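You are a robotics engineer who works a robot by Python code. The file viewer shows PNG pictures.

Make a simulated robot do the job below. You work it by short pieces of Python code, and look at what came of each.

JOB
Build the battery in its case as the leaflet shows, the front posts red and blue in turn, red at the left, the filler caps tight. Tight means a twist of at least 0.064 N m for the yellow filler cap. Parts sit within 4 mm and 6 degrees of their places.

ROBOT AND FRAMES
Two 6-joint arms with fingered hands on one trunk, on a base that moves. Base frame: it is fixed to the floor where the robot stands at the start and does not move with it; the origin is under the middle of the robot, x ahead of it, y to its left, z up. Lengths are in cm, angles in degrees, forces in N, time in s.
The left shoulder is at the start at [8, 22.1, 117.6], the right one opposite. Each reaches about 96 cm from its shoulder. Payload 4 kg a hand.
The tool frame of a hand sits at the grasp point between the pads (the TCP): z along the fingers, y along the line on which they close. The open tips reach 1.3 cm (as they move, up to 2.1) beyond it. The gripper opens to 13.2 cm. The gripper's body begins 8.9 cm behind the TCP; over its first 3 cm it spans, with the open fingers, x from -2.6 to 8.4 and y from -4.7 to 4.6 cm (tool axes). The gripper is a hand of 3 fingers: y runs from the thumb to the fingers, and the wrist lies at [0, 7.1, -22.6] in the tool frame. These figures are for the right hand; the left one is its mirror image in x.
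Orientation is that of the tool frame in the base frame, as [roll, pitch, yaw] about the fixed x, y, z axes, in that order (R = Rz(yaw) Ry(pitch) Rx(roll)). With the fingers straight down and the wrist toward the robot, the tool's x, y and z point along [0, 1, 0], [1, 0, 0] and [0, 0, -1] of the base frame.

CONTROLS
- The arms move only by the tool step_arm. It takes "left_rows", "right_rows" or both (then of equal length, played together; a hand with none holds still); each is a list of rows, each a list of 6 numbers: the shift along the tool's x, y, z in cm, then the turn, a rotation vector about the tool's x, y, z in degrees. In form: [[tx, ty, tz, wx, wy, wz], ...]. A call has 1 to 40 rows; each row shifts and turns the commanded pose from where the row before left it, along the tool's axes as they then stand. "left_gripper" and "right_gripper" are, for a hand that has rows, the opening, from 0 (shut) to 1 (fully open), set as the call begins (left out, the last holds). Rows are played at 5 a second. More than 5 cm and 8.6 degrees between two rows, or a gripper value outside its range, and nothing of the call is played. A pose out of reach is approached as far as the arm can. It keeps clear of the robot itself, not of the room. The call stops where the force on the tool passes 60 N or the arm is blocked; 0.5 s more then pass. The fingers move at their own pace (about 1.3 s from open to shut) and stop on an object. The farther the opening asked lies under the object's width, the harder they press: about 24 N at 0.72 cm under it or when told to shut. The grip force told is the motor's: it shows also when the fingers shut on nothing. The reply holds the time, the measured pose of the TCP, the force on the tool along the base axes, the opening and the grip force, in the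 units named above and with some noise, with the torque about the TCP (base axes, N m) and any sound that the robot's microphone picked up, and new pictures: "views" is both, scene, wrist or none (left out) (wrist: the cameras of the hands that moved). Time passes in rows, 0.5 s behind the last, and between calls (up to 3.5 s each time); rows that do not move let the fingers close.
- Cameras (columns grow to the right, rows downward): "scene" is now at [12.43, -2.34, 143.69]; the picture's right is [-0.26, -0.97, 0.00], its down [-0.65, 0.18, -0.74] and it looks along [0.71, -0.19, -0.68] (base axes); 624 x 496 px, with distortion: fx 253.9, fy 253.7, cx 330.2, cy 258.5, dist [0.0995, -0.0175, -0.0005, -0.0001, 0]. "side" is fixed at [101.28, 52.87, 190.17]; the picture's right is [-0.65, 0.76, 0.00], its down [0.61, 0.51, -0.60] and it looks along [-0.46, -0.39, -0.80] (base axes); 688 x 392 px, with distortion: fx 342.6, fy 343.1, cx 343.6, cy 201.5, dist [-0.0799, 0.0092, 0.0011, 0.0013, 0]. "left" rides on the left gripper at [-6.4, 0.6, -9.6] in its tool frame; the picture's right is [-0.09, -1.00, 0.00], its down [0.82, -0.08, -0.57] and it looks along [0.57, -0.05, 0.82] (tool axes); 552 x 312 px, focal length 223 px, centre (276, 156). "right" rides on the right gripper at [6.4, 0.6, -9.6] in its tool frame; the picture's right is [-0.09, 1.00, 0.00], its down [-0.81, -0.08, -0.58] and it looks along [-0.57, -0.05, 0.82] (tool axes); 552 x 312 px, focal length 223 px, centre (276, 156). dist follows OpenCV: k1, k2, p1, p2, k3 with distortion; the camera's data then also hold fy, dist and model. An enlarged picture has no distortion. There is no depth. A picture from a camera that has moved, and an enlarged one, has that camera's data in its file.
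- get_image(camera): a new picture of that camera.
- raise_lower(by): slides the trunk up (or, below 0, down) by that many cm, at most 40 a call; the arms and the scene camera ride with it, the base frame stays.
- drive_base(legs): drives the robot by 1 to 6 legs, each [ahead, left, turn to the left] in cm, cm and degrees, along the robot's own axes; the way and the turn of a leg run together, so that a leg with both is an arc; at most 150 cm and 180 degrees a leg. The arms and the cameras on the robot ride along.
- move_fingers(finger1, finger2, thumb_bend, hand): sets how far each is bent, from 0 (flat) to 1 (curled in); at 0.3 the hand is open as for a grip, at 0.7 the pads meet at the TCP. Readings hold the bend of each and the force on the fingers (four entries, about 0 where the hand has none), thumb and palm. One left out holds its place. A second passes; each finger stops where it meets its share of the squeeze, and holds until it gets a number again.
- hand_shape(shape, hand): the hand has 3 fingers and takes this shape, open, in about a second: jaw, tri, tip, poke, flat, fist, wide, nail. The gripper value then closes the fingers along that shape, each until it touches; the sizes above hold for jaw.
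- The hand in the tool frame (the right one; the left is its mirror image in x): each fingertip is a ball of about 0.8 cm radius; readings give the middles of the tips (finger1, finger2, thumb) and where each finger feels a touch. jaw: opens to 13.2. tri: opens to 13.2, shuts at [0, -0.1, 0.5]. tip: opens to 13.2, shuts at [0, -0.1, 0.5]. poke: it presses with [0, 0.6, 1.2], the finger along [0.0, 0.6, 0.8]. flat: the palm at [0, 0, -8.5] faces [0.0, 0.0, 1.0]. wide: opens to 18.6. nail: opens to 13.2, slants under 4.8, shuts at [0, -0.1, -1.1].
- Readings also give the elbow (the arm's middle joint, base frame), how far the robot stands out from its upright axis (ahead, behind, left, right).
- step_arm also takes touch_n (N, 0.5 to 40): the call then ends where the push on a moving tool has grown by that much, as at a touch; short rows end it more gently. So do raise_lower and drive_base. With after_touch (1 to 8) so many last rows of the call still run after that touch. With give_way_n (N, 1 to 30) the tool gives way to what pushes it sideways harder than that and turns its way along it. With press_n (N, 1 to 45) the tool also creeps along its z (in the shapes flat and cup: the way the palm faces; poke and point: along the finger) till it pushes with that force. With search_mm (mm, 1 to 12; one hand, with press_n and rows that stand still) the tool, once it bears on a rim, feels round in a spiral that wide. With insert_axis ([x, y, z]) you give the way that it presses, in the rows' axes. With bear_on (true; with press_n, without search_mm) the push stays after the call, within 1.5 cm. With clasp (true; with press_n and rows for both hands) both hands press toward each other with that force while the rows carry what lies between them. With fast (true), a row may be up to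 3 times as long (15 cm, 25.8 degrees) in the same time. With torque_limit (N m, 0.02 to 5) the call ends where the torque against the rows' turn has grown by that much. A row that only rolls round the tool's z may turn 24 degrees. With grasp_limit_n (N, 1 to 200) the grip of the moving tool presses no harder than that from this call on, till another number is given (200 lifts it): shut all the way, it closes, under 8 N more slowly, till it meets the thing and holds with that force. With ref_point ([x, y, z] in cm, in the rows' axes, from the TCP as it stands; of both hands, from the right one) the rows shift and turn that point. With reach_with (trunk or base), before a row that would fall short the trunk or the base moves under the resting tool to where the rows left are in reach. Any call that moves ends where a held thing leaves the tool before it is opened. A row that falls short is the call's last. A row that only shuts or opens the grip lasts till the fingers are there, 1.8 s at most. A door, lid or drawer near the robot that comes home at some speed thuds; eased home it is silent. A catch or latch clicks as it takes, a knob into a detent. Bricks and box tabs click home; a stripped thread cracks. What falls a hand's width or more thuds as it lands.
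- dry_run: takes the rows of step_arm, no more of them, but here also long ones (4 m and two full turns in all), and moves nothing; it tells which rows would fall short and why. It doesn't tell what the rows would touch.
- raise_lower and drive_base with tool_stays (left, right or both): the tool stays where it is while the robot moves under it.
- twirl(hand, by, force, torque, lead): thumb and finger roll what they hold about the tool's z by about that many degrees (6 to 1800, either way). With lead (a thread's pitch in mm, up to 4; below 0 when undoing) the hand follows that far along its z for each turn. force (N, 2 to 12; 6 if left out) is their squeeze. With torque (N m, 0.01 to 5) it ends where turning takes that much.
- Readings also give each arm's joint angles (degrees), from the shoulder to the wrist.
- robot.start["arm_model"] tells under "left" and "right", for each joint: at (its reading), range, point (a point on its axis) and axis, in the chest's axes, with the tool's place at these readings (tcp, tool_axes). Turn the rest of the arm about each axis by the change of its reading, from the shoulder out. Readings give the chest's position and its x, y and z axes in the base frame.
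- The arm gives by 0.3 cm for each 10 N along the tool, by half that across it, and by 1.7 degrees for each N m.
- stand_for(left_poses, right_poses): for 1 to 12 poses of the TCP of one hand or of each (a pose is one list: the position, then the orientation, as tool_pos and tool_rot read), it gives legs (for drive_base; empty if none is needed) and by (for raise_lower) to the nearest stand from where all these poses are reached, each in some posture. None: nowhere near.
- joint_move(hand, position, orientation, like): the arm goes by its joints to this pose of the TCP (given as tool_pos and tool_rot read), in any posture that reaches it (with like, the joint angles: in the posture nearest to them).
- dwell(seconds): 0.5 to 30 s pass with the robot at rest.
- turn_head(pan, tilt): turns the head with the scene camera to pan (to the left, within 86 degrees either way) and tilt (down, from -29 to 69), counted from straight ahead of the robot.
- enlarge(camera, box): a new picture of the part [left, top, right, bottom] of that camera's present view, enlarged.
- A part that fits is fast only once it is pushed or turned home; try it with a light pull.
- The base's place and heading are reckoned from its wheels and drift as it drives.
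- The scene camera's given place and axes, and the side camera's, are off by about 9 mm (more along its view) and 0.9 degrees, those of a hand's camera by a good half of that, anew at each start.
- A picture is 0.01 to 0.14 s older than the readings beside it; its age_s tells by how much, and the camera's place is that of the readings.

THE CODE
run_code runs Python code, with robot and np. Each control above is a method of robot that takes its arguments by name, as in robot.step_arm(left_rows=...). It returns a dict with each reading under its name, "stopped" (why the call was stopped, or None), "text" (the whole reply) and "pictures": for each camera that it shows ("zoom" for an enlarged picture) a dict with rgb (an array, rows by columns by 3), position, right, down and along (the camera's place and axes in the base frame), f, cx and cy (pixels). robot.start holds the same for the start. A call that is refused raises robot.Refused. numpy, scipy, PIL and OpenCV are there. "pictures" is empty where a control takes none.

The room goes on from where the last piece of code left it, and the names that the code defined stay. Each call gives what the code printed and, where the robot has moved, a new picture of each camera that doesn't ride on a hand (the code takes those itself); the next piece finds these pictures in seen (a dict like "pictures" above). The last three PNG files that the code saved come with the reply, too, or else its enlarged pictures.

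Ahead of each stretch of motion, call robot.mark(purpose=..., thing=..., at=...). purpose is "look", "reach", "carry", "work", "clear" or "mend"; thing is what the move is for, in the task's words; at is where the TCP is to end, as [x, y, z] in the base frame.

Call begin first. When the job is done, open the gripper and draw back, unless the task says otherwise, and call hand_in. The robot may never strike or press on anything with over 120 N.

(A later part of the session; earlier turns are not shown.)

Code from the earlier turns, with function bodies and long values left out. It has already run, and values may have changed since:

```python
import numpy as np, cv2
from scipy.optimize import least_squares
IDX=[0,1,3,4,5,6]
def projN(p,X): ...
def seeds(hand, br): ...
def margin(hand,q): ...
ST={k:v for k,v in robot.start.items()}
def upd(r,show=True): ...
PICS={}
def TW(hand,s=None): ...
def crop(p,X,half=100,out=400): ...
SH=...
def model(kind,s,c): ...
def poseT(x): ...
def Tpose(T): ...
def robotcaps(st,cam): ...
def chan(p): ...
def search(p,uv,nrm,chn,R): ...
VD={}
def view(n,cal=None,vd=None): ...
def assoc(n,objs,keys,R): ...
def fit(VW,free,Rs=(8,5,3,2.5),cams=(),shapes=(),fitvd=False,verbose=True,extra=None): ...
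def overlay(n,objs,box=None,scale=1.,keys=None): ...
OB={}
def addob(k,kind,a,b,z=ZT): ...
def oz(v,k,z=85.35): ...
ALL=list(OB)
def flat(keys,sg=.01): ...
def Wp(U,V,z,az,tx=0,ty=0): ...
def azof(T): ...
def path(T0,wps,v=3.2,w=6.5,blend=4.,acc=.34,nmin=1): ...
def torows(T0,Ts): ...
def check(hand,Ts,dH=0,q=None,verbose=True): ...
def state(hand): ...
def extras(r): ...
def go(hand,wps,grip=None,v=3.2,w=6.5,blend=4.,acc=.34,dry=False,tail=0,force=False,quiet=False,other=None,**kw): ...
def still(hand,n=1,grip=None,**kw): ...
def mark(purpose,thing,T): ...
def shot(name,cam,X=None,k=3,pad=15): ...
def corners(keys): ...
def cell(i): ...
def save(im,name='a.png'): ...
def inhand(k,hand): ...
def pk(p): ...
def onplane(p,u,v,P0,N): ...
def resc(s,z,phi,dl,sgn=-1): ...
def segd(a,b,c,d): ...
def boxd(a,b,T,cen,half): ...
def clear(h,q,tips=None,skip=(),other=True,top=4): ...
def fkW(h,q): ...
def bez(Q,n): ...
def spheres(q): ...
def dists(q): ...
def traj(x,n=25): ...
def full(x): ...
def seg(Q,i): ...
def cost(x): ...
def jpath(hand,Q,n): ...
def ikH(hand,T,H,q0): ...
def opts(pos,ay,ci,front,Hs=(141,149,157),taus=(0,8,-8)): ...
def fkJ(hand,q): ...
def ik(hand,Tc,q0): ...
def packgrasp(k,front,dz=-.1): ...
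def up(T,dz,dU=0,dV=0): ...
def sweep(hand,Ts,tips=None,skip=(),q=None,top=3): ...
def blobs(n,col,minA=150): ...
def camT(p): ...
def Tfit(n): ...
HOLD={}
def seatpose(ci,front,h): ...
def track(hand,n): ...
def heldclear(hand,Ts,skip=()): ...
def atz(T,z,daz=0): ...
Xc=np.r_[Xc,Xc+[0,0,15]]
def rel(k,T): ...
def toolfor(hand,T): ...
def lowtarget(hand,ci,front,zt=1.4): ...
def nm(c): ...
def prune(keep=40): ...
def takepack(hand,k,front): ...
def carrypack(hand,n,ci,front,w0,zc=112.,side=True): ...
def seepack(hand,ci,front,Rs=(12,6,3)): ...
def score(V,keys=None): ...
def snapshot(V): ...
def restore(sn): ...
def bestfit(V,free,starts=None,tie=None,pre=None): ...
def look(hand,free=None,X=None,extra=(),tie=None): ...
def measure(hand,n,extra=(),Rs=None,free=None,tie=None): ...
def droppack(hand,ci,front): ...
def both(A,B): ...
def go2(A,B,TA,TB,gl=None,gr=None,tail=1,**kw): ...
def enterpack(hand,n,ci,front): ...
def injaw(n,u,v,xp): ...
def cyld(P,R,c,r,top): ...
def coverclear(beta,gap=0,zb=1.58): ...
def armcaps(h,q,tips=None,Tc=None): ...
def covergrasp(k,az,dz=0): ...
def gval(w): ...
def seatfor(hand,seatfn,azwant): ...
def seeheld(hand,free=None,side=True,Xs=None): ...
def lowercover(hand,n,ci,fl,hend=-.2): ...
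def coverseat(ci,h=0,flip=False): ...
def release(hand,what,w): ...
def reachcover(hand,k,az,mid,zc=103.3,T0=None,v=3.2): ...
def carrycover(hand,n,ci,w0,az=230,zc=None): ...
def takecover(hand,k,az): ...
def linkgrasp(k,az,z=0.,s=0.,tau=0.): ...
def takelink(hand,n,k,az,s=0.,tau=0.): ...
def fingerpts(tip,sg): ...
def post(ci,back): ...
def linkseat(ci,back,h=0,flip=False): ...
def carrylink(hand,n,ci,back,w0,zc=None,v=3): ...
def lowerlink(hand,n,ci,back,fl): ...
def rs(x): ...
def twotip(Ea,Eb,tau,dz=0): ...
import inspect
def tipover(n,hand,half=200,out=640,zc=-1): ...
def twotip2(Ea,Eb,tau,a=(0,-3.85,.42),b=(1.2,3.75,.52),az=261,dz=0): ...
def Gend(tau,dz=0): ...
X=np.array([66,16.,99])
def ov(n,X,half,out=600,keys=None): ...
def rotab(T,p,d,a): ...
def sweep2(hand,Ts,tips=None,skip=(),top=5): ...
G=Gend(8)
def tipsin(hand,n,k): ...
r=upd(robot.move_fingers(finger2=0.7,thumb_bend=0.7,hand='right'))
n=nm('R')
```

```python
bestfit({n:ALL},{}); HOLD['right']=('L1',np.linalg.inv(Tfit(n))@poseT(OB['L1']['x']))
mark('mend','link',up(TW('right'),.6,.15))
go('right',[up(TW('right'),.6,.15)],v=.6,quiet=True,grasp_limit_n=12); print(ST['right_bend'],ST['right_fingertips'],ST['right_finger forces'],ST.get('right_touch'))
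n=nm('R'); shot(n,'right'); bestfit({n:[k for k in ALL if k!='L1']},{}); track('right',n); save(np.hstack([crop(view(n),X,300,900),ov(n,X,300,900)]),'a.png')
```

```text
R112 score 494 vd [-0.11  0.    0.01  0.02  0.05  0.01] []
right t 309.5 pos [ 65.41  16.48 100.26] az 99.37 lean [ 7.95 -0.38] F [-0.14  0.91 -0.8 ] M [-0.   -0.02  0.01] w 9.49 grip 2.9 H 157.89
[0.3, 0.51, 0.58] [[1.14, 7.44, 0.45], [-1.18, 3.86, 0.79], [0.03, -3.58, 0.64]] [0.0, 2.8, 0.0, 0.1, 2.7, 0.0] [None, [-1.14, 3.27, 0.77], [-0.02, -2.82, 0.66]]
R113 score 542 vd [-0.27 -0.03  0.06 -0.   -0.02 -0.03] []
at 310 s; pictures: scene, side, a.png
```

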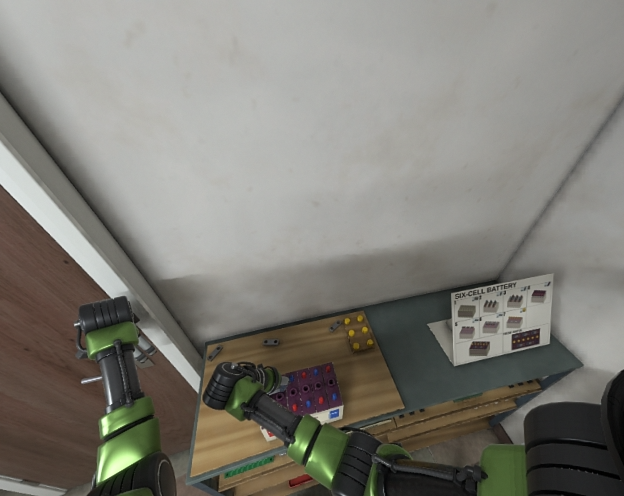

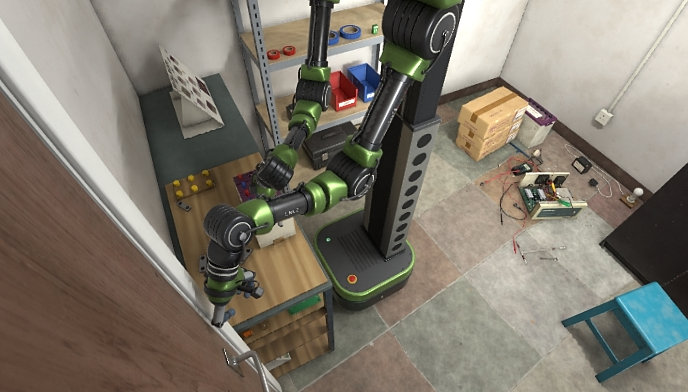

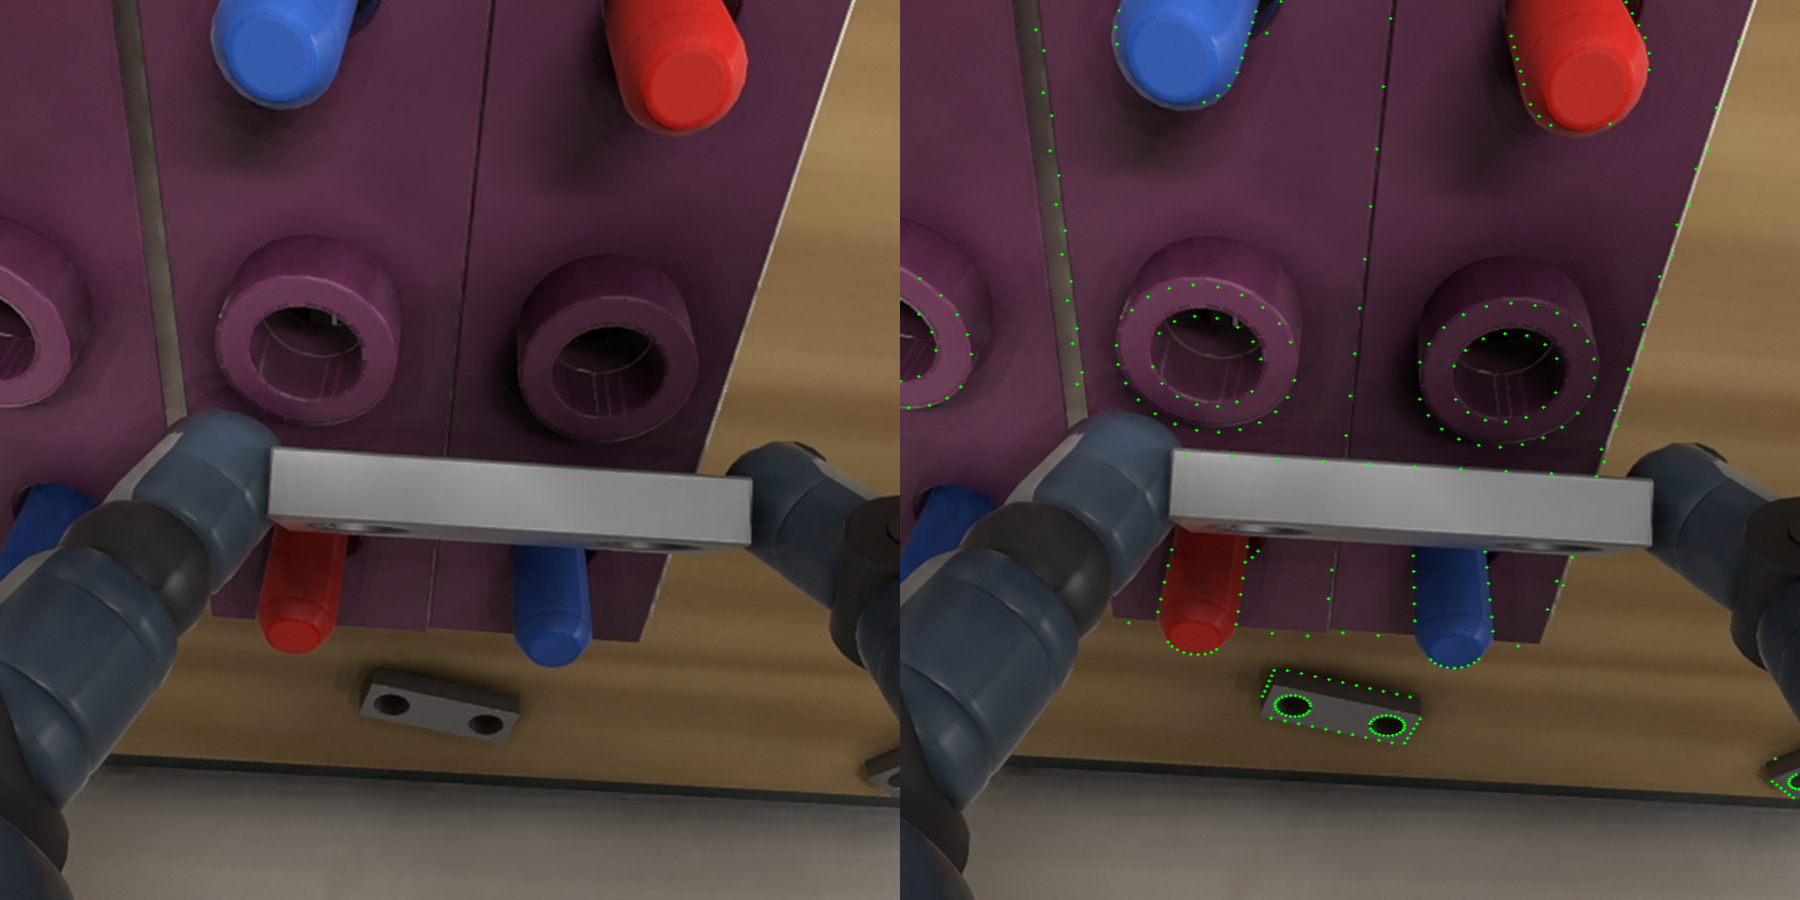

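```python
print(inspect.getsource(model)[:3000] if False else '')
p=view(n); u0,v0=projN(p,X); sc=900/600
px=np.array([[272,449],[752,479],[268,517],[750,545],[290,531],[713,551]])/sc+[u0-300,v0-300]
Lh,Wh,Hh_=SH['link']['L']/2,SH['link']['W']/2,SH['link']['H']
P=np.array([[-Lh,Wh,0],[Lh,Wh,0],[-Lh,Wh,Hh_],[Lh,Wh,Hh_],[-Lh,-Wh,Hh_],[Lh,-Wh,Hh_]])
x0=OB['L1']['x'].copy()
f=lambda x:np.r_[(projN(p,P@poseT(x)[:3,:3].T+x[:3])-px).ravel(),(x[3:]-x0[3:])*.05]
o=least_squares(f,x0); print(x0,o.x,np.abs(o.fun).max(), np.linalg.inv(poseT(o.x))@np.r_[p['position'],1])
OB['L1']['x']=o.x.copy(); sd,stat=fit({n:ALL},{'L1':[0,1,2,3,4,5]},Rs=(4,3,2.5),fitvd=True); print(OB['L1']['x'],[round(sd[('o','L1',i)],2) for i in range(6)],stat[(n,'L1')],VD[n])
print(tipsin('right',n,'L1')); save(ov(n,X,300,900),'a.png')
```

```text
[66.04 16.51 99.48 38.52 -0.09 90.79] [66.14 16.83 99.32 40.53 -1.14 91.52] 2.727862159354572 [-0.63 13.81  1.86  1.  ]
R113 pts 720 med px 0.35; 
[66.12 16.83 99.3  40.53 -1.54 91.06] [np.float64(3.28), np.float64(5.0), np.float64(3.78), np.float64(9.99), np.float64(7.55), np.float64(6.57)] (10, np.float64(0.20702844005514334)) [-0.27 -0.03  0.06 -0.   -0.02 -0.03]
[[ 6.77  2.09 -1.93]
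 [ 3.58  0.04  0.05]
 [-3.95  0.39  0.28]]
at 310 s; pictures: a.png
```

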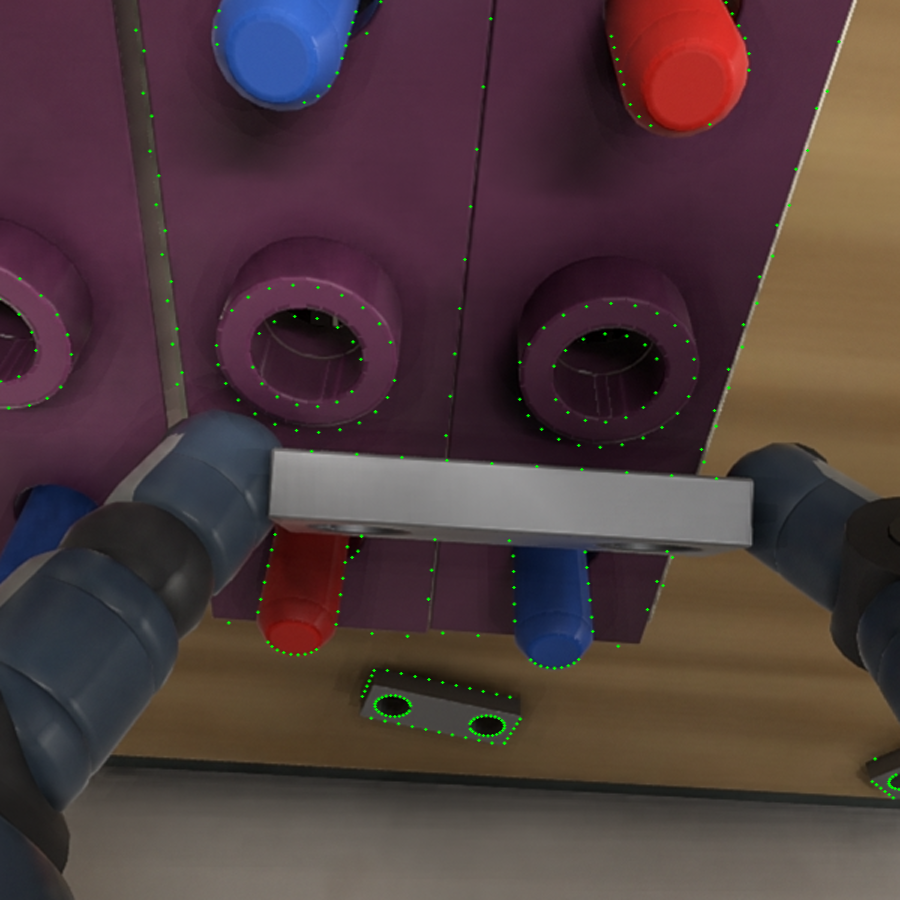

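```python
def edgefit(n,k='L1',Rs=(8,5,3,2.5),ysd=.5,show=False):
    p=view(n); chan(PICS[n]); p['ch']=PICS[n]['ch']; x0=OB[k]['x'].copy(); x=x0.copy()
    t=np.linspace(-.92,.92,25); s_=np.linspace(.2,.8,5)
    P=np.r_[[[a*Lh,Wh,0] for a in t],[[a*Lh,Wh,Hh_] for a in t],[[a*Lh,-Wh,Hh_] for a in t[3:-3]],[[sg*Lh,Wh,b*Hh_] for sg in(-1,1) for b in s_]]
    Tg=np.r_[[[1.,0,0]]*69,[[0,0,1.]]*10]; W_=np.r_[np.ones(69),3*np.ones(10)]
    pr=lambda x,P:projN(p,P@poseT(x)[:3,:3].T+x[:3])
    for R in Rs:
        uv=pr(x,P); tg=pr(x,P+.02*Tg)-uv; tg/=np.linalg.norm(tg,axis=1,keepdims=True); nr=np.c_[-tg[:,1],tg[:,0]]
        d,m=search(p,uv,nr,np.zeros(len(P),int),R); tgt=uv+d[:,None]*nr; w=np.minimum(m/.04,1)*W_
        f=lambda x:np.r_[((pr(x,P)-tgt)*nr).sum(1)*np.sqrt(w),(x[5]-x0[5])/ysd*2,(x[3]-x0[3])*.05]
        o=least_squares(f,x,loss='soft_l1',f_scale=.7); x=o.x
    OB[k]['x']=x; print('edgefit',x,'med %.2f'%np.median(np.abs(o.fun[:79])))
    im=PICS[n]['rgb'].copy()
    for u,v in pr(x,P): cv2.circle(im,(int(u*8),int(v*8)),8,(0,255,0),-1,cv2.LINE_AA,3)
    q=dict(p); q['rgb']=im; return crop(q,x[:3],260,900)
fit({n:[k for k in ALL if k!='L1']},{'C1':[0,1,5],'C2':[0,1,5]},Rs=(6,4,3),fitvd=True); print(OB['C1']['x'],OB['C2']['x'],VD[n])
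OB['L1']['x']=np.array([66.14,16.83,99.32,40.53,-1.14,90.8]); im=edgefit(n,Rs=(4,3,2.5))
print(tipsin('right',n,'L1')); HOLD['right']=('L1',np.linalg.inv(Tfit(n))@poseT(OB['L1']['x']))
save(np.hstack([im,ov(n,X,450,900)]),'a.png')
for h in (2.7,1.2,.5):
    T=toolfor('right',linkseat(1,True,h,False)); q,e=ikH('right',T,157.9,ST['right_joint angles']); print(h,Tpose(T),T[:3,2],e,margin('right',q),clear('right',q,skip=('L1',),top=6))
```

```text
R113 pts 750 med px 0.34; 
[64.35 17.93 97.45  0.    0.   -1.11] [64.39 14.08 97.45  0.    0.   -1.29] [-0.27 -0.03  0.06 -0.   -0.02 -0.04]
edgefit [66.18 16.83 99.28 39.01 -0.86 90.72] med 0.40
[[ 6.76  2.29 -1.86]
 [ 3.58  0.14  0.04]
 [-3.95  0.39  0.24]]
2.7 [  67.53   15.4   101.1  -169.22   45.94 -166.52] [ 0.73 -0.02 -0.68] 4.77200874393243e-06 14.728850460801425 [(0.3, 'f1', 'P2'), (0.6, 'f2', 'P3'), (0.8, 'f2', 'P1'), (1.3, 'm2', 'P3'), (1.8, 'f1', 'C1'), (1.9, 'f0', 'C1')]
1.2 [  67.53   15.4    99.6  -169.22   45.94 -166.52] [ 0.73 -0.02 -0.68] 7.868423382952972e-06 15.969448362773306 [(-0.2, 'f2', 'P3'), (0.1, 'm2', 'P3'), (0.1, 'f1', 'P2'), (0.3, 'f1', 'C1'), (0.5, 'f2', 'C3'), (0.5, 'f2', 'C2')]
0.5 [  67.53   15.4    98.9  -169.22   45.94 -166.52] [ 0.73 -0.02 -0.68] 1.0255656332370245e-05 16.565234842888856 [(-0.4, 'f1', 'C1'), (-0.3, 'f2', 'P3'), (-0.3, 'm2', 'P3'), (-0.2, 'f2', 'C3'), (-0.2, 'f2', 'C2'), (0.1, 'f1', 'P2')]
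at 310 s; pictures: a.png
```

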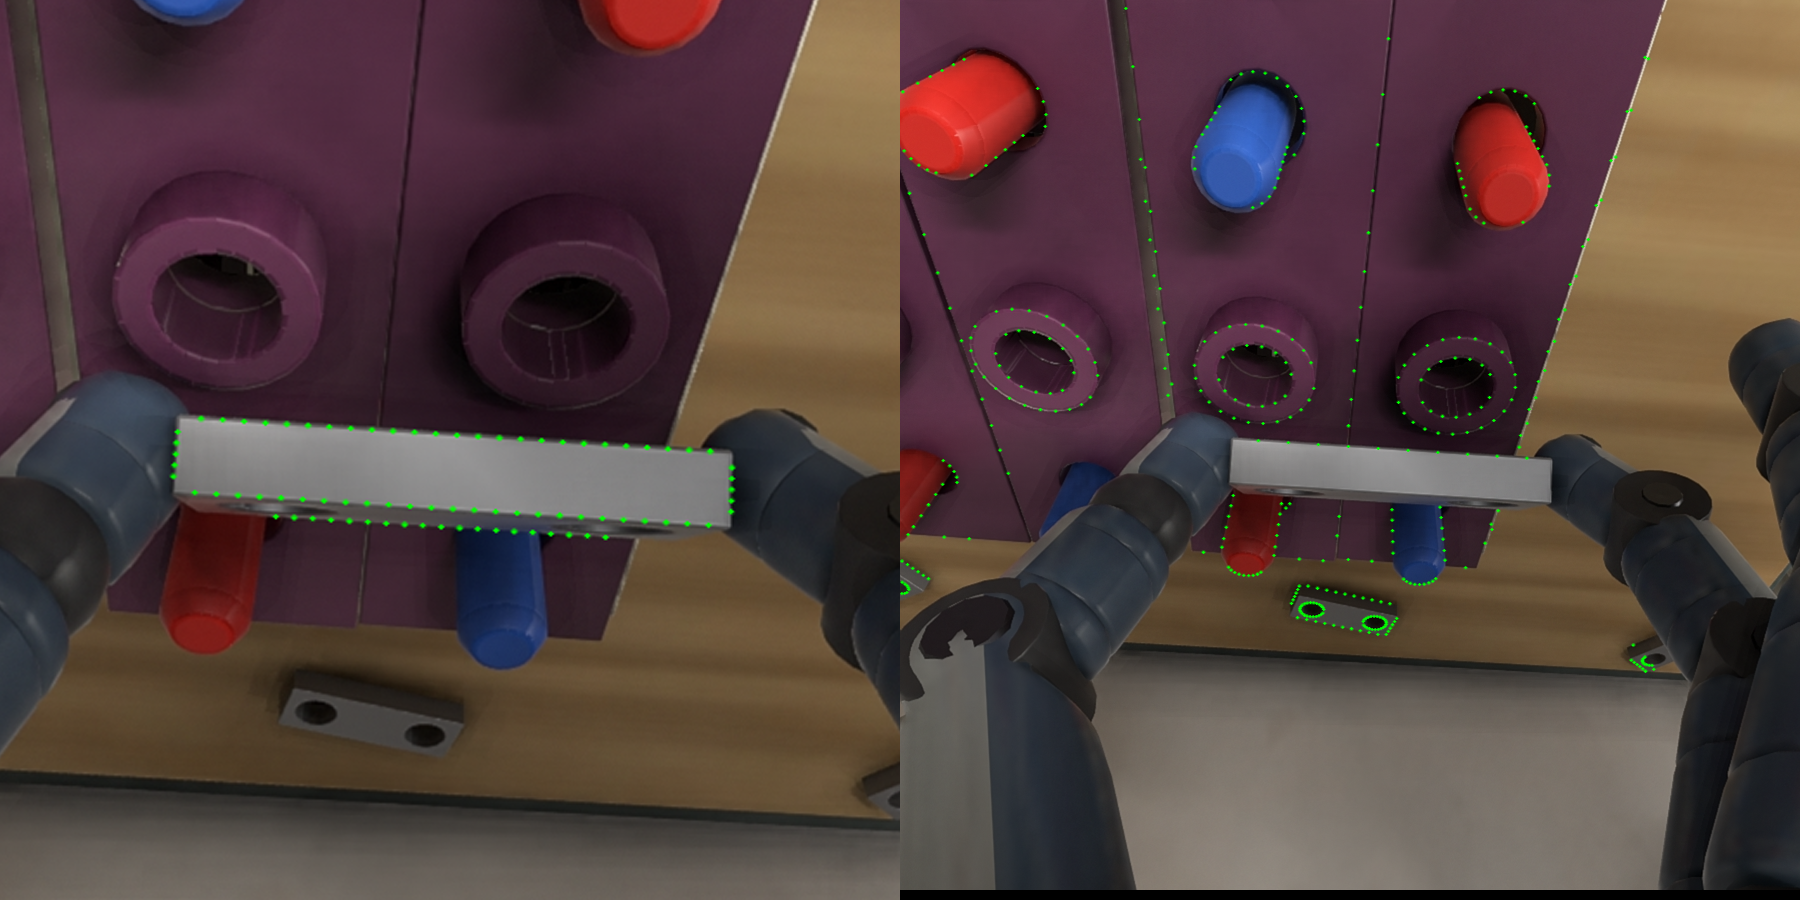

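```python
xa=OB['L1']['x'].copy(); xk=np.array([65.91,16.49,98.94,38.48,-0.07,90.82])
for m in ('R108','R110'):
    OB['L1']['x']=xk.copy(); edgefit(m,Rs=(8,5,3,2.5)); print(m,'bias in link frame',Tpose(np.linalg.inv(poseT(xk))@poseT(OB['L1']['x'])))
BI=np.linalg.inv(poseT(xk))@poseT(OB['L1']['x'])
OB['L1']['x']=xa
```

```text
edgefit [65.95 16.48 98.89 37.4  -0.06 90.76] med 0.50
R108 bias in link frame [-0.01 -0.06 -0.01 -1.08 -0.03 -0.05]
edgefit [65.97 16.47 98.88 37.2  -0.14 90.77] med 0.61
R110 bias in link frame [-0.02 -0.08 -0.02 -1.28 -0.09  0.  ]
at 310 s; pictures: none, as the robot has not moved
```

```python
OB['L1']['x']=Tpose(poseT(xa)@np.linalg.inv(BI)); HOLD['right']=('L1',np.linalg.inv(Tfit(n))@poseT(OB['L1']['x']))
xs=Tpose(linkseat(1,True,2.65,False)); print(xs,OB['L1']['x'])
xm=OB['L1']['x']*.5+xs*.5; xm[0]=66.6; xm[2]=100.9
w=[toolfor('right',poseT(xm)),toolfor('right',poseT(xs))]
Ts=go('right',w,T0=Tfit(n),v=1.,w=6,blend=.8,dry=True); heldclear('right',Ts); sweep('right',Ts,skip=('L1',),top=5)
mark('carry','link',w[-1]); go('right',w,T0=Tfit(n),v=1.,w=6,blend=.8,tail=1,acc=.3); print(ST['right_fingertips'],ST['right_finger forces'],ST.get('right_touch'))
n=nm('R'); shot(n,'right'); track('right',n); bestfit({n:ALL},{}); track('right',n); print(OB['L1']['x']); im=edgefit(n)
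OB['L1']['x']=Tpose(poseT(OB['L1']['x'])@np.linalg.inv(BI)); print('to seat',rel('L1',linkseat(1,True,0,False)),tipsin('right',n,'L1'))
s=nm('S'); shot(s,'side',Xc,6,4); c=nm('C'); shot(c,'scene',Xc,6,4); X=np.array([68.7,15.8,100.5])
save(np.vstack([np.hstack([im,ov(n,X,450,900)]),np.hstack([ov(s,X,130,900),ov(c,X,100,900)])]),'a.png')
```

```text
[ 68.7   15.8  100.82   0.     0.    90.44] [66.12 16.84 99.35 40.29 -0.79 90.77]
  check right n 9 err 0.00@6 margin 3.3 elbow z 121 step 6 end [ -57.    8.   78.  -63. -100.  -26.]
  held [(0.3, 'P1', 4), (0.3, 'P2', 4), (0.5, 'C2', 0), (0.6, 'C1', 0)]
  clear [(-0.0, 'f2', 'C2', 0), (0.3, 'f1', 'P2', 7), (0.6, 'f1', 'C1', 0), (0.6, 'f2', 'P3', 8), (0.7, 'f2', 'P1', 6)]
  check right n 10 err 0.00@6 margin 3.2 elbow z 121 step 5 end [ -57.    8.   78.  -63. -100.  -26.]
right t 311.9 pos [ 67.61  15.53 101.07] az 95.33 lean [42.7  -1.12] F [ 0.43  0.27 -0.5 ] M [-0.    0.03 -0.02] w 9.49 grip 3.0 H 157.89
[[1.14, 7.44, 0.45], [-1.18, 3.86, 0.79], [0.03, -3.58, 0.64]] [0.0, 2.8, 0.0, 0.1, 2.8, 0.0] [None, [-1.05, 3.28, 0.85], [-0.15, -2.74, 0.74]]
R114 score 310 vd [-0.15  0.12  0.12  0.1  -0.06 -0.13] []
[ 68.76  15.84 100.95   0.02   0.13  90.38]
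edgefit [ 68.78  15.81 100.93  -0.71   0.1   90.33] med 1.27
to seat [ 0.03 -0.    2.77  0.58  0.19 -0.11] [[ 6.75  2.08 -1.92]
 [ 3.57 -0.    0.04]
 [-3.96  0.25  0.21]]
at 312 s; pictures: scene, side, a.png
```

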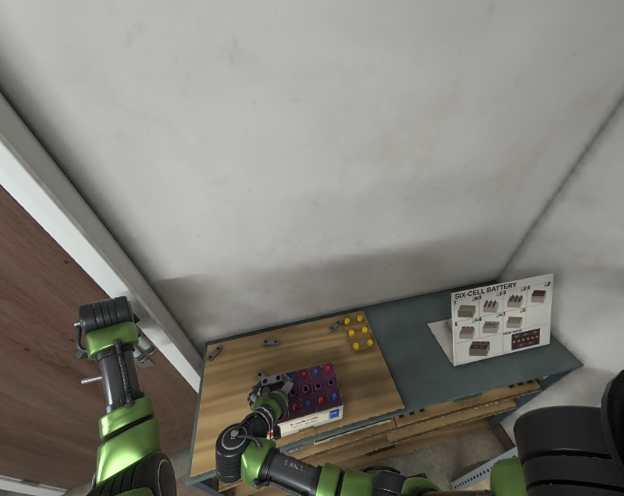

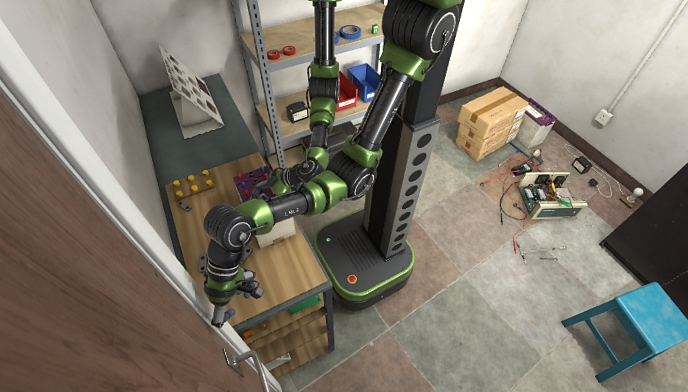

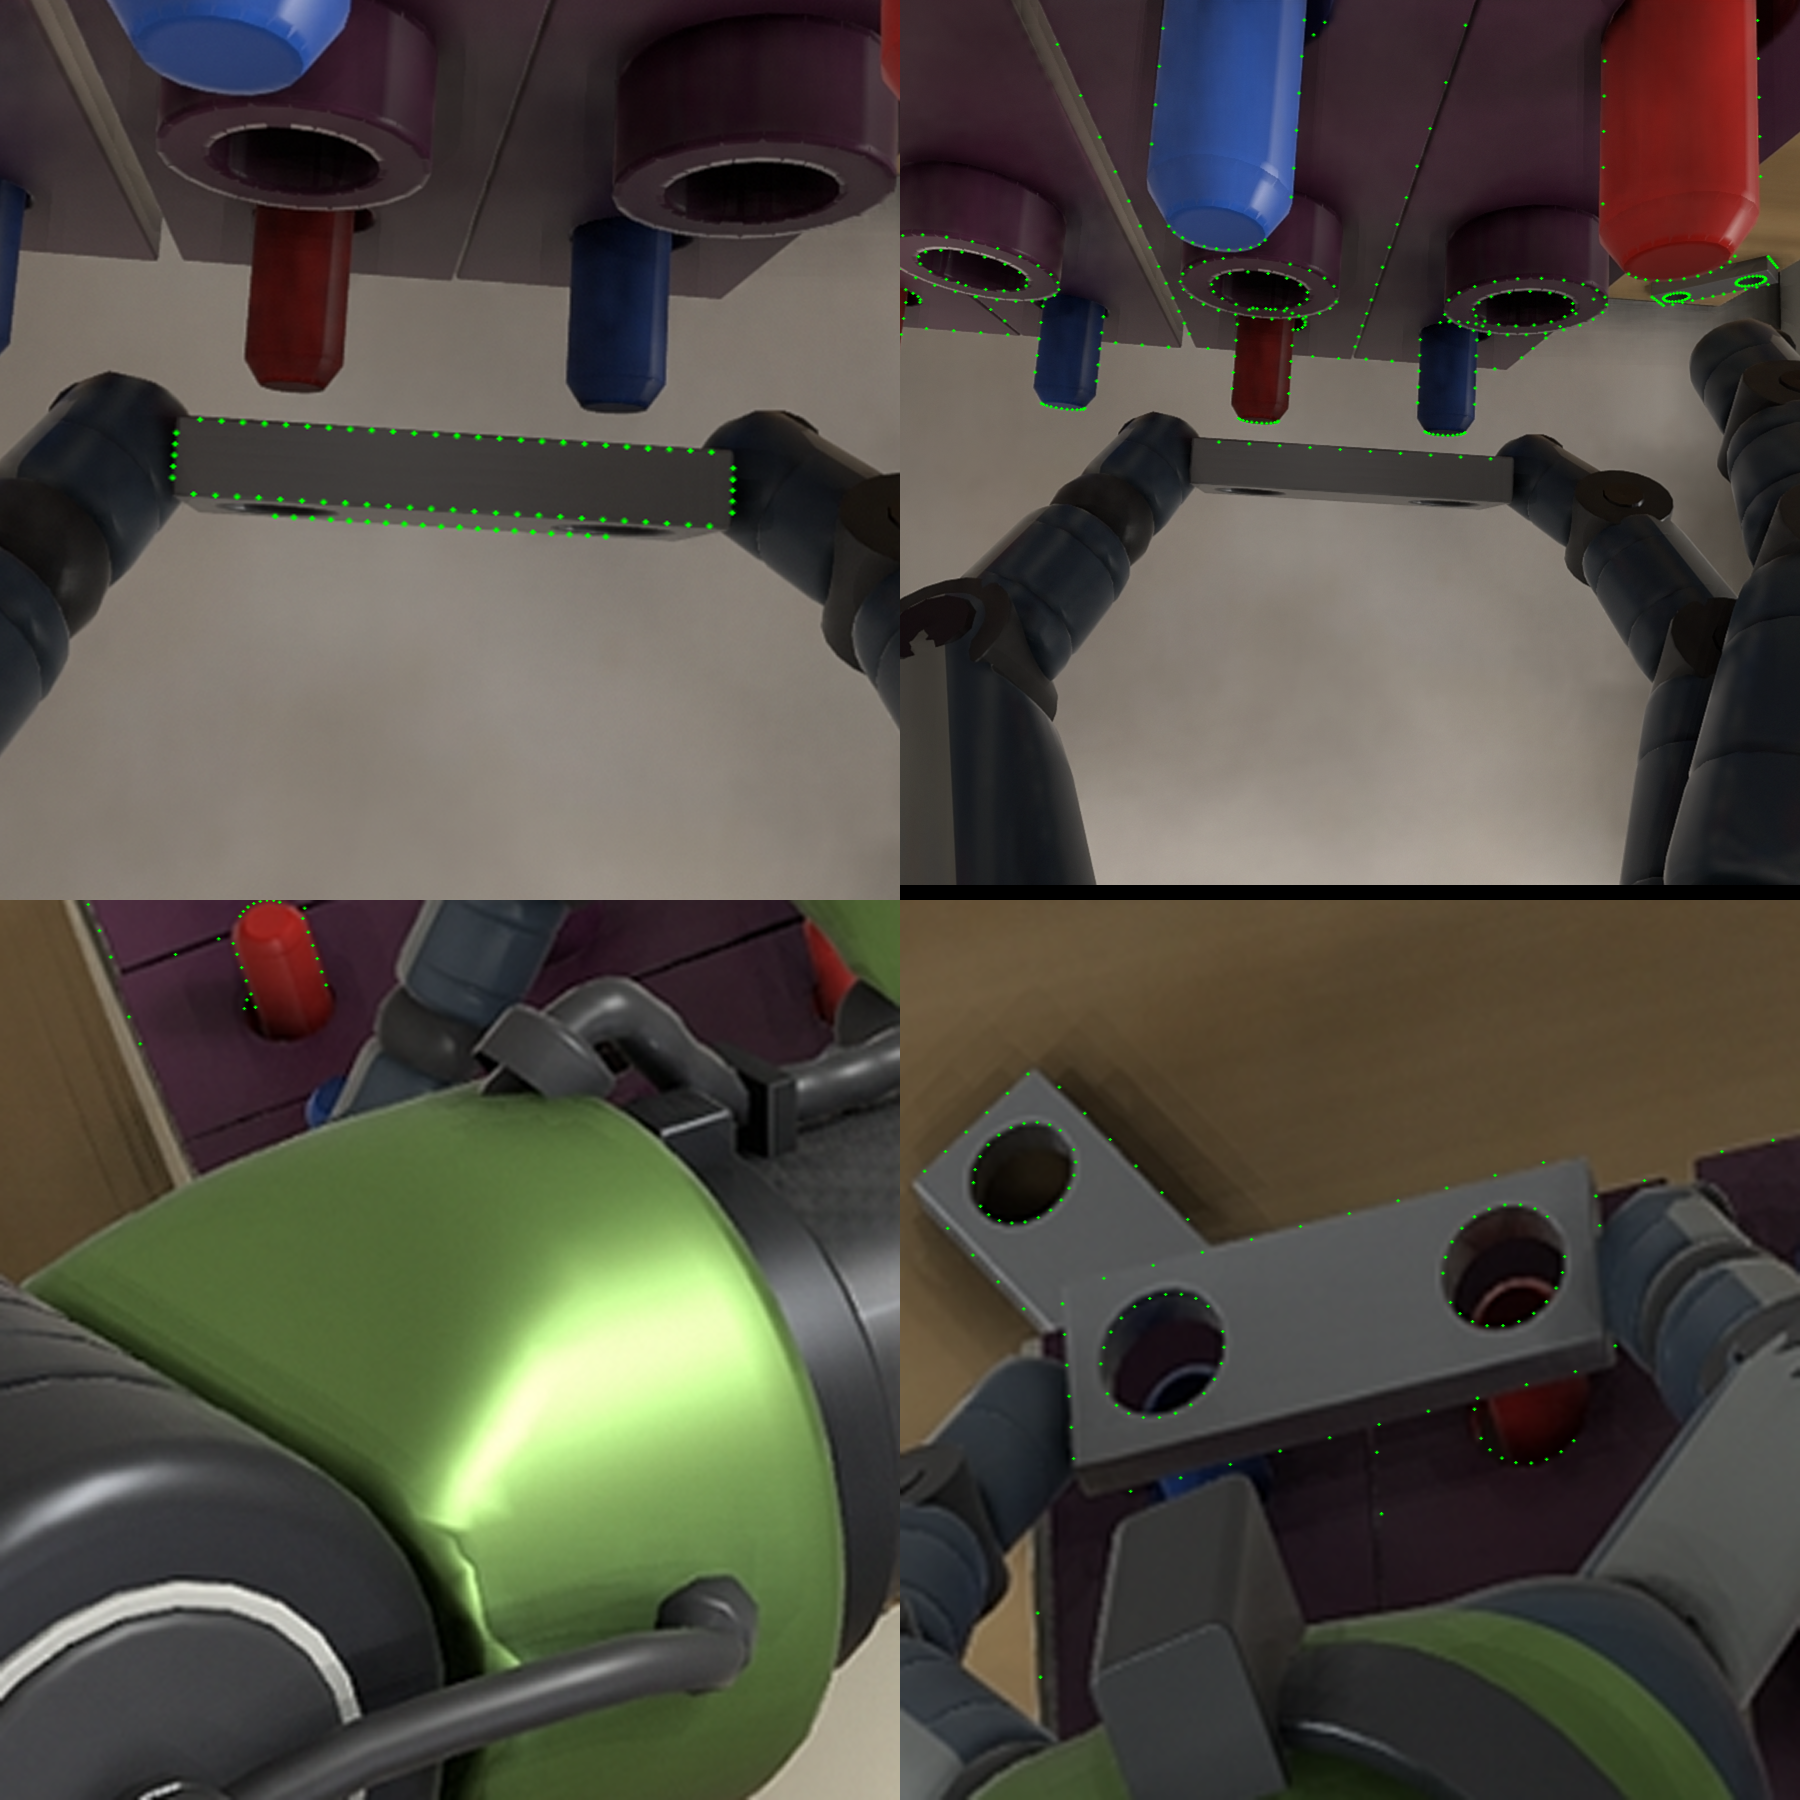

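```python
sd,stat=fit({c:ALL},{'L1':[0,1,5]},Rs=(5,3,2.5),fitvd=True); print('scene says',rel('L1',linkseat(1,True,0,False)))
HOLD['right']=('L1',np.linalg.inv(Tfit(n))@poseT(OB['L1']['x']))
w=[toolfor('right',linkseat(1,True,2.3,False)),toolfor('right',linkseat(1,True,.7,False))]
mark('carry','link',w[-1]); go('right',w,T0=Tfit(n),v=.4,w=1.5,blend=.1,touch_n=2.5,quiet=True,tail=1); print(ST['right_fingertips'],ST['right_finger forces'],ST.get('right_touch'))
n=nm('R'); shot(n,'right'); track('right',n); bestfit({n:ALL},{}); track('right',n); im=edgefit(n); print('to seat',rel('L1',linkseat(1,True,0,False)))
c=nm('C'); shot(c,'scene',Xc,6,4)
save(np.hstack([im,ov(c,X,100,900)]),'a.png')
```

```text
C116 pts 700 med px 0.27; 
scene says [-0.01 -0.03  2.77  0.58  0.19 -1.19]
STOPPED: stopped in row 9 (right hand): the force on the tool changed by as much as was asked; the commanded pose now lies on the row's line, as far along as the tool got
right t 314.4 pos [67.55 15.62 99.16] az 96.18 lean [43.34 -0.19] F [ 0.35 -0.08  0.8 ] M [ 0.06  0.01 -0.04] w 9.49 grip 3.0 H 157.89
[[1.14, 7.44, 0.45], [-1.18, 3.86, 0.79], [0.03, -3.58, 0.64]] [0.1, 3.9, 0.0, 0.0, 2.7, 0.0] [None, [-0.9, 3.61, 1.08], [-0.08, -2.77, 0.74]]
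R117 score 17 vd [-0.02  0.05 -0.05 -0.02  0.   -0.02] []
edgefit [68.08 15.91 98.89 -0.78 -0.06 90.27] med 0.44
to seat [ 0.11  0.62  0.72 -0.78 -0.06 -0.17]
at 314 s; pictures: scene, side, a.png
```

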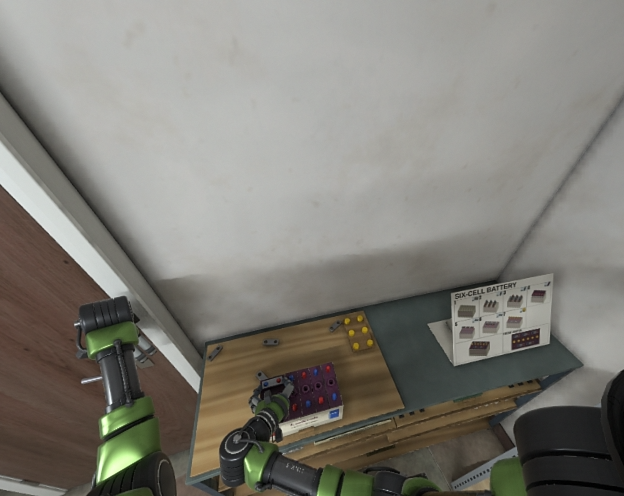

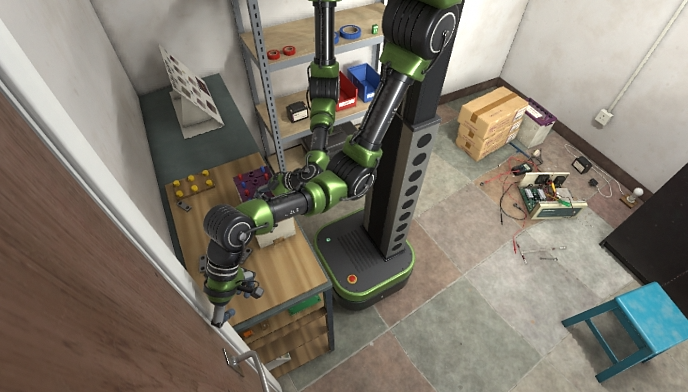

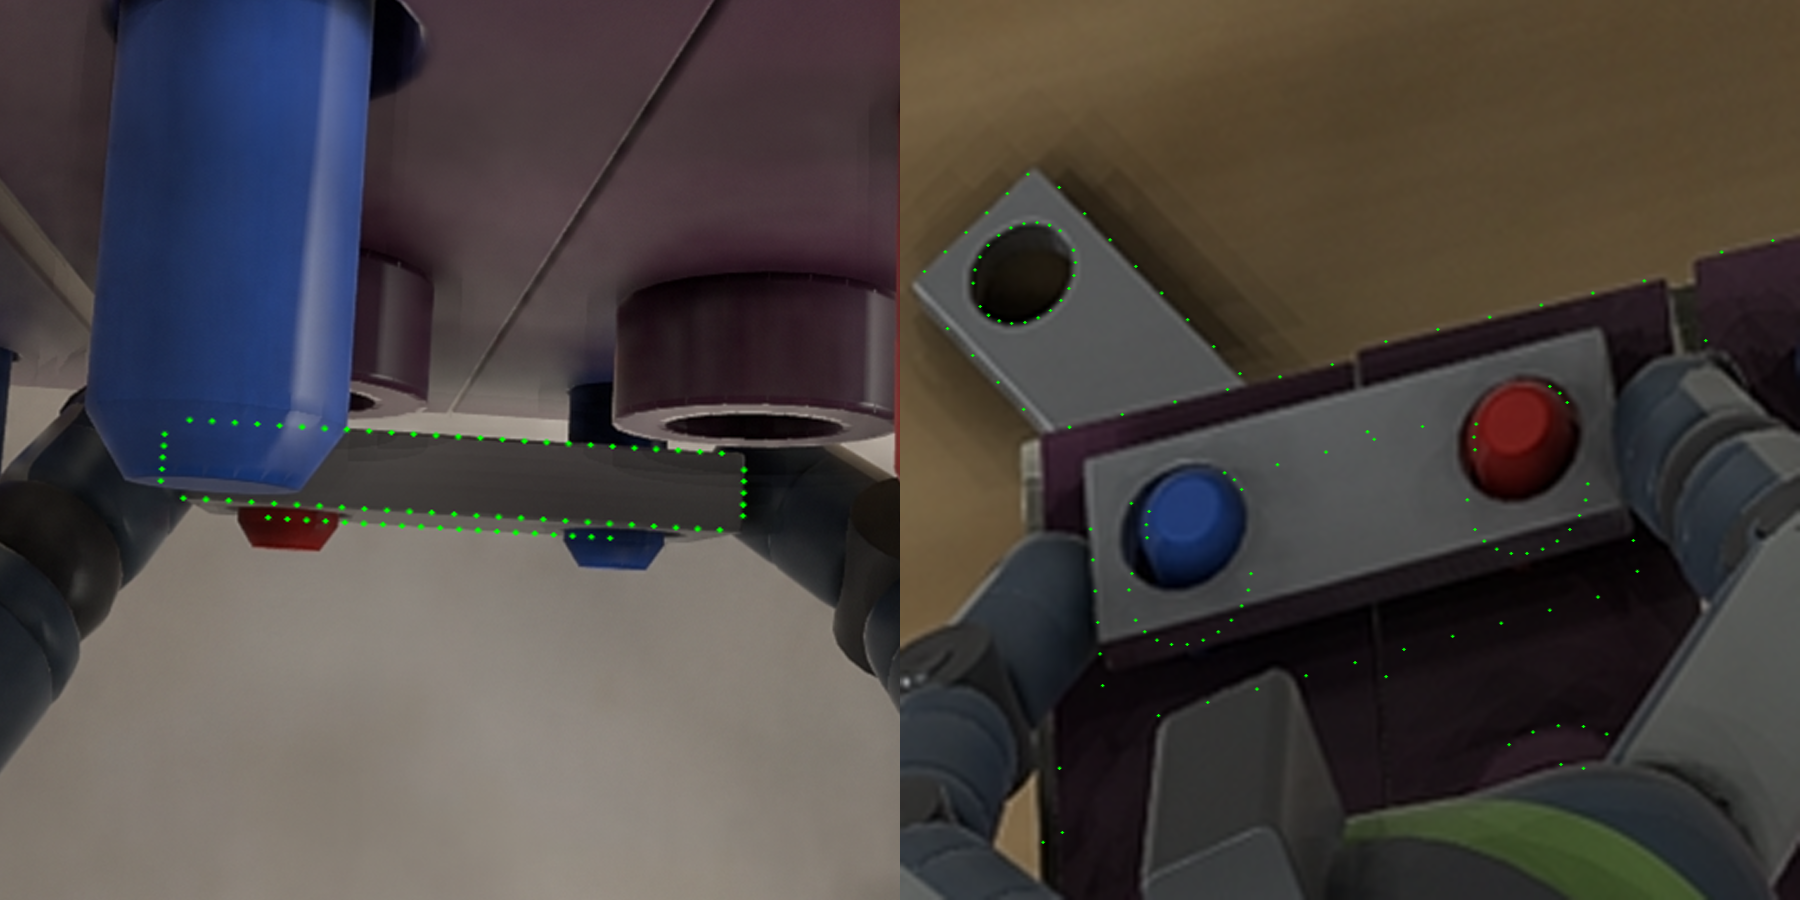

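```python
mark('clear','link',up(TW('right'),4))
r=upd(robot.move_fingers(finger2=0.475,thumb_bend=0.53,hand='right')); extras(r); state('right'); print(ST['right_bend'],ST['right_fingertips'],ST['right_finger forces'],r.get('right_touch'))
HOLD.pop('right'); OB['L1']['x']=Tpose(linkseat(1,True,0,False))
n=nm('R'); shot(n,'right'); c=nm('C'); shot(c,'scene',Xc,6,4)
save(np.hstack([crop(view(n),X,300,900),ov(c,X,100,900)]),'a.png')
for k,h,az in (('L3','right',165),('L5','left',229),('L2','right',125)):
    for H in (133,135,137,139,141):
        o=[]
        for z in (-.5,3.2):
            q,e=ikH(h,linkgrasp(k,az,z),H,seeds(h,'B+')); o.append('%.2f/%.0f'%(e,margin(h,q)))
        q2,e2=ikH(h,up(linkgrasp(k,az,4),158-H),158,seeds(h,'B+'))
        print(k,H,o,q[IDX].round(0))
for h,P in (('right',(68.5,7.9,101.6,180)),('left',(68.4,-.2,101.6,180)),('right',(60.2,12,101.6,180)),('left',(60,4,101.6,180))):
    for H in (133,135,137,139):
        q,e=ikH(h,Wp(*P),H,seeds(h,'B+')); print(h,P,H,'%.2f/%.0f'%(e,margin(h,q)),q[IDX].round(0))
```

```text
right t 315.8 pos [67.54 15.63 99.16] az 96.13 lean [43.36 -0.31] F [-0.44  0.58 -0.4 ] M [0.01 0.01 0.  ] w 9.97 grip 0.0 H 157.89
[0.3, 0.47, 0.52] [[1.14, 7.44, 0.45], [-1.3, 4.53, 0.57], [-0.04, -4.07, 0.46]] [0.0, 0.1, 0.0, 0.1, 0.0, 0.0] None
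L3 133 ['0.00/34', '0.00/41'] [ -29.   50.   44.  -29.  -66. -131.]
L3 135 ['0.00/27', '0.00/38'] [ -29.   51.   40.  -30.  -63. -129.]
L3 137 ['0.04/11', '0.00/33'] [ -29.   52.   35.  -31.  -59. -127.]
L3 139 ['1.25/7', '0.00/25'] [ -29.   54.   27.  -33.  -55. -123.]
L3 141 ['1.89/29', '0.18/5'] [ -29.   62.    7.  -39.  -45. -114.]
L5 133 ['0.00/42', '0.00/39'] [   1.   41.   62.  -29.  -75. -133.]
L5 135 ['0.00/44', '0.00/41'] [   1.   40.   59.  -29.  -72. -131.]
L5 137 ['0.00/46', '0.00/42'] [   2.   40.   56.  -30.  -69. -130.]
L5 139 ['0.00/42', '0.00/44'] [   2.   40.   53.  -31.  -66. -128.]
L5 141 ['0.00/37', '0.00/46'] [   2.   41.   49.  -32.  -63. -126.]
L2 133 ['0.00/15', '0.00/11'] [ -40.   40.   63.  -41. -104.  -94.]
L2 135 ['0.00/18', '0.00/13'] [ -40.   40.   61.  -41. -102.  -92.]
L2 137 ['0.00/21', '0.00/16'] [-40.  39.  58. -40. -99. -90.]
L2 139 ['0.00/24', '0.00/18'] [-40.  40.  54. -40. -97. -88.]
L2 141 ['0.00/27', '0.00/21'] [-40.  40.  50. -40. -94. -85.]
right (68.5, 7.9, 101.6, 180) 133 0.00/9 [ -31.   21.  122.  -20. -106. -160.]
right (68.5, 7.9, 101.6, 180) 135 0.00/12 [ -31.   18.  121.  -20. -103. -159.]
right (68.5, 7.9, 101.6, 180) 137 0.00/14 [ -31.   16.  120.  -20. -100. -158.]
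right (68.5, 7.9, 101.6, 180) 139 0.00/15 [ -31.   14.  118.  -20.  -97. -157.]
left (68.4, -0.2, 101.6, 180) 133 0.00/11 [ -42.   28.  110.  -26. -104. -153.]
left (68.4, -0.2, 101.6, 180) 135 0.00/14 [ -42.   26.  109.  -26. -101. -151.]
left (68.4, -0.2, 101.6, 180) 137 0.00/16 [ -42.   24.  108.  -25.  -99. -150.]
left (68.4, -0.2, 101.6, 180) 139 0.00/19 [ -42.   22.  107.  -25.  -96. -149.]
right (60.2, 12, 101.6, 180) 133 0.00/3 [ -43.   16.  129.  -29. -112. -155.]
right (60.2, 12, 101.6, 180) 135 0.00/6 [ -43.   14.  128.  -28. -109. -153.]
right (60.2, 12, 101.6, 180) 137 0.00/9 [ -43.   11.  127.  -28. -106. -151.]
right (60.2, 12, 101.6, 180) 139 0.00/13 [ -43.    9.  126.  -27. -102. -150.]
left (60, 4, 101.6, 180) 133 0.00/4 [ -46.   17.  127.  -29. -111. -154.]
left (60, 4, 101.6, 180) 135 0.00/7 [ -46.   15.  126.  -29. -108. -152.]
left (60, 4, 101.6, 180) 137 0.00/10 [ -46.   13.  125.  -28. -105. -151.]
left (60, 4, 101.6, 180) 139 0.00/13 [ -46.   11.  124.  -28. -102. -149.]
at 316 s; pictures: scene, side, a.png
```

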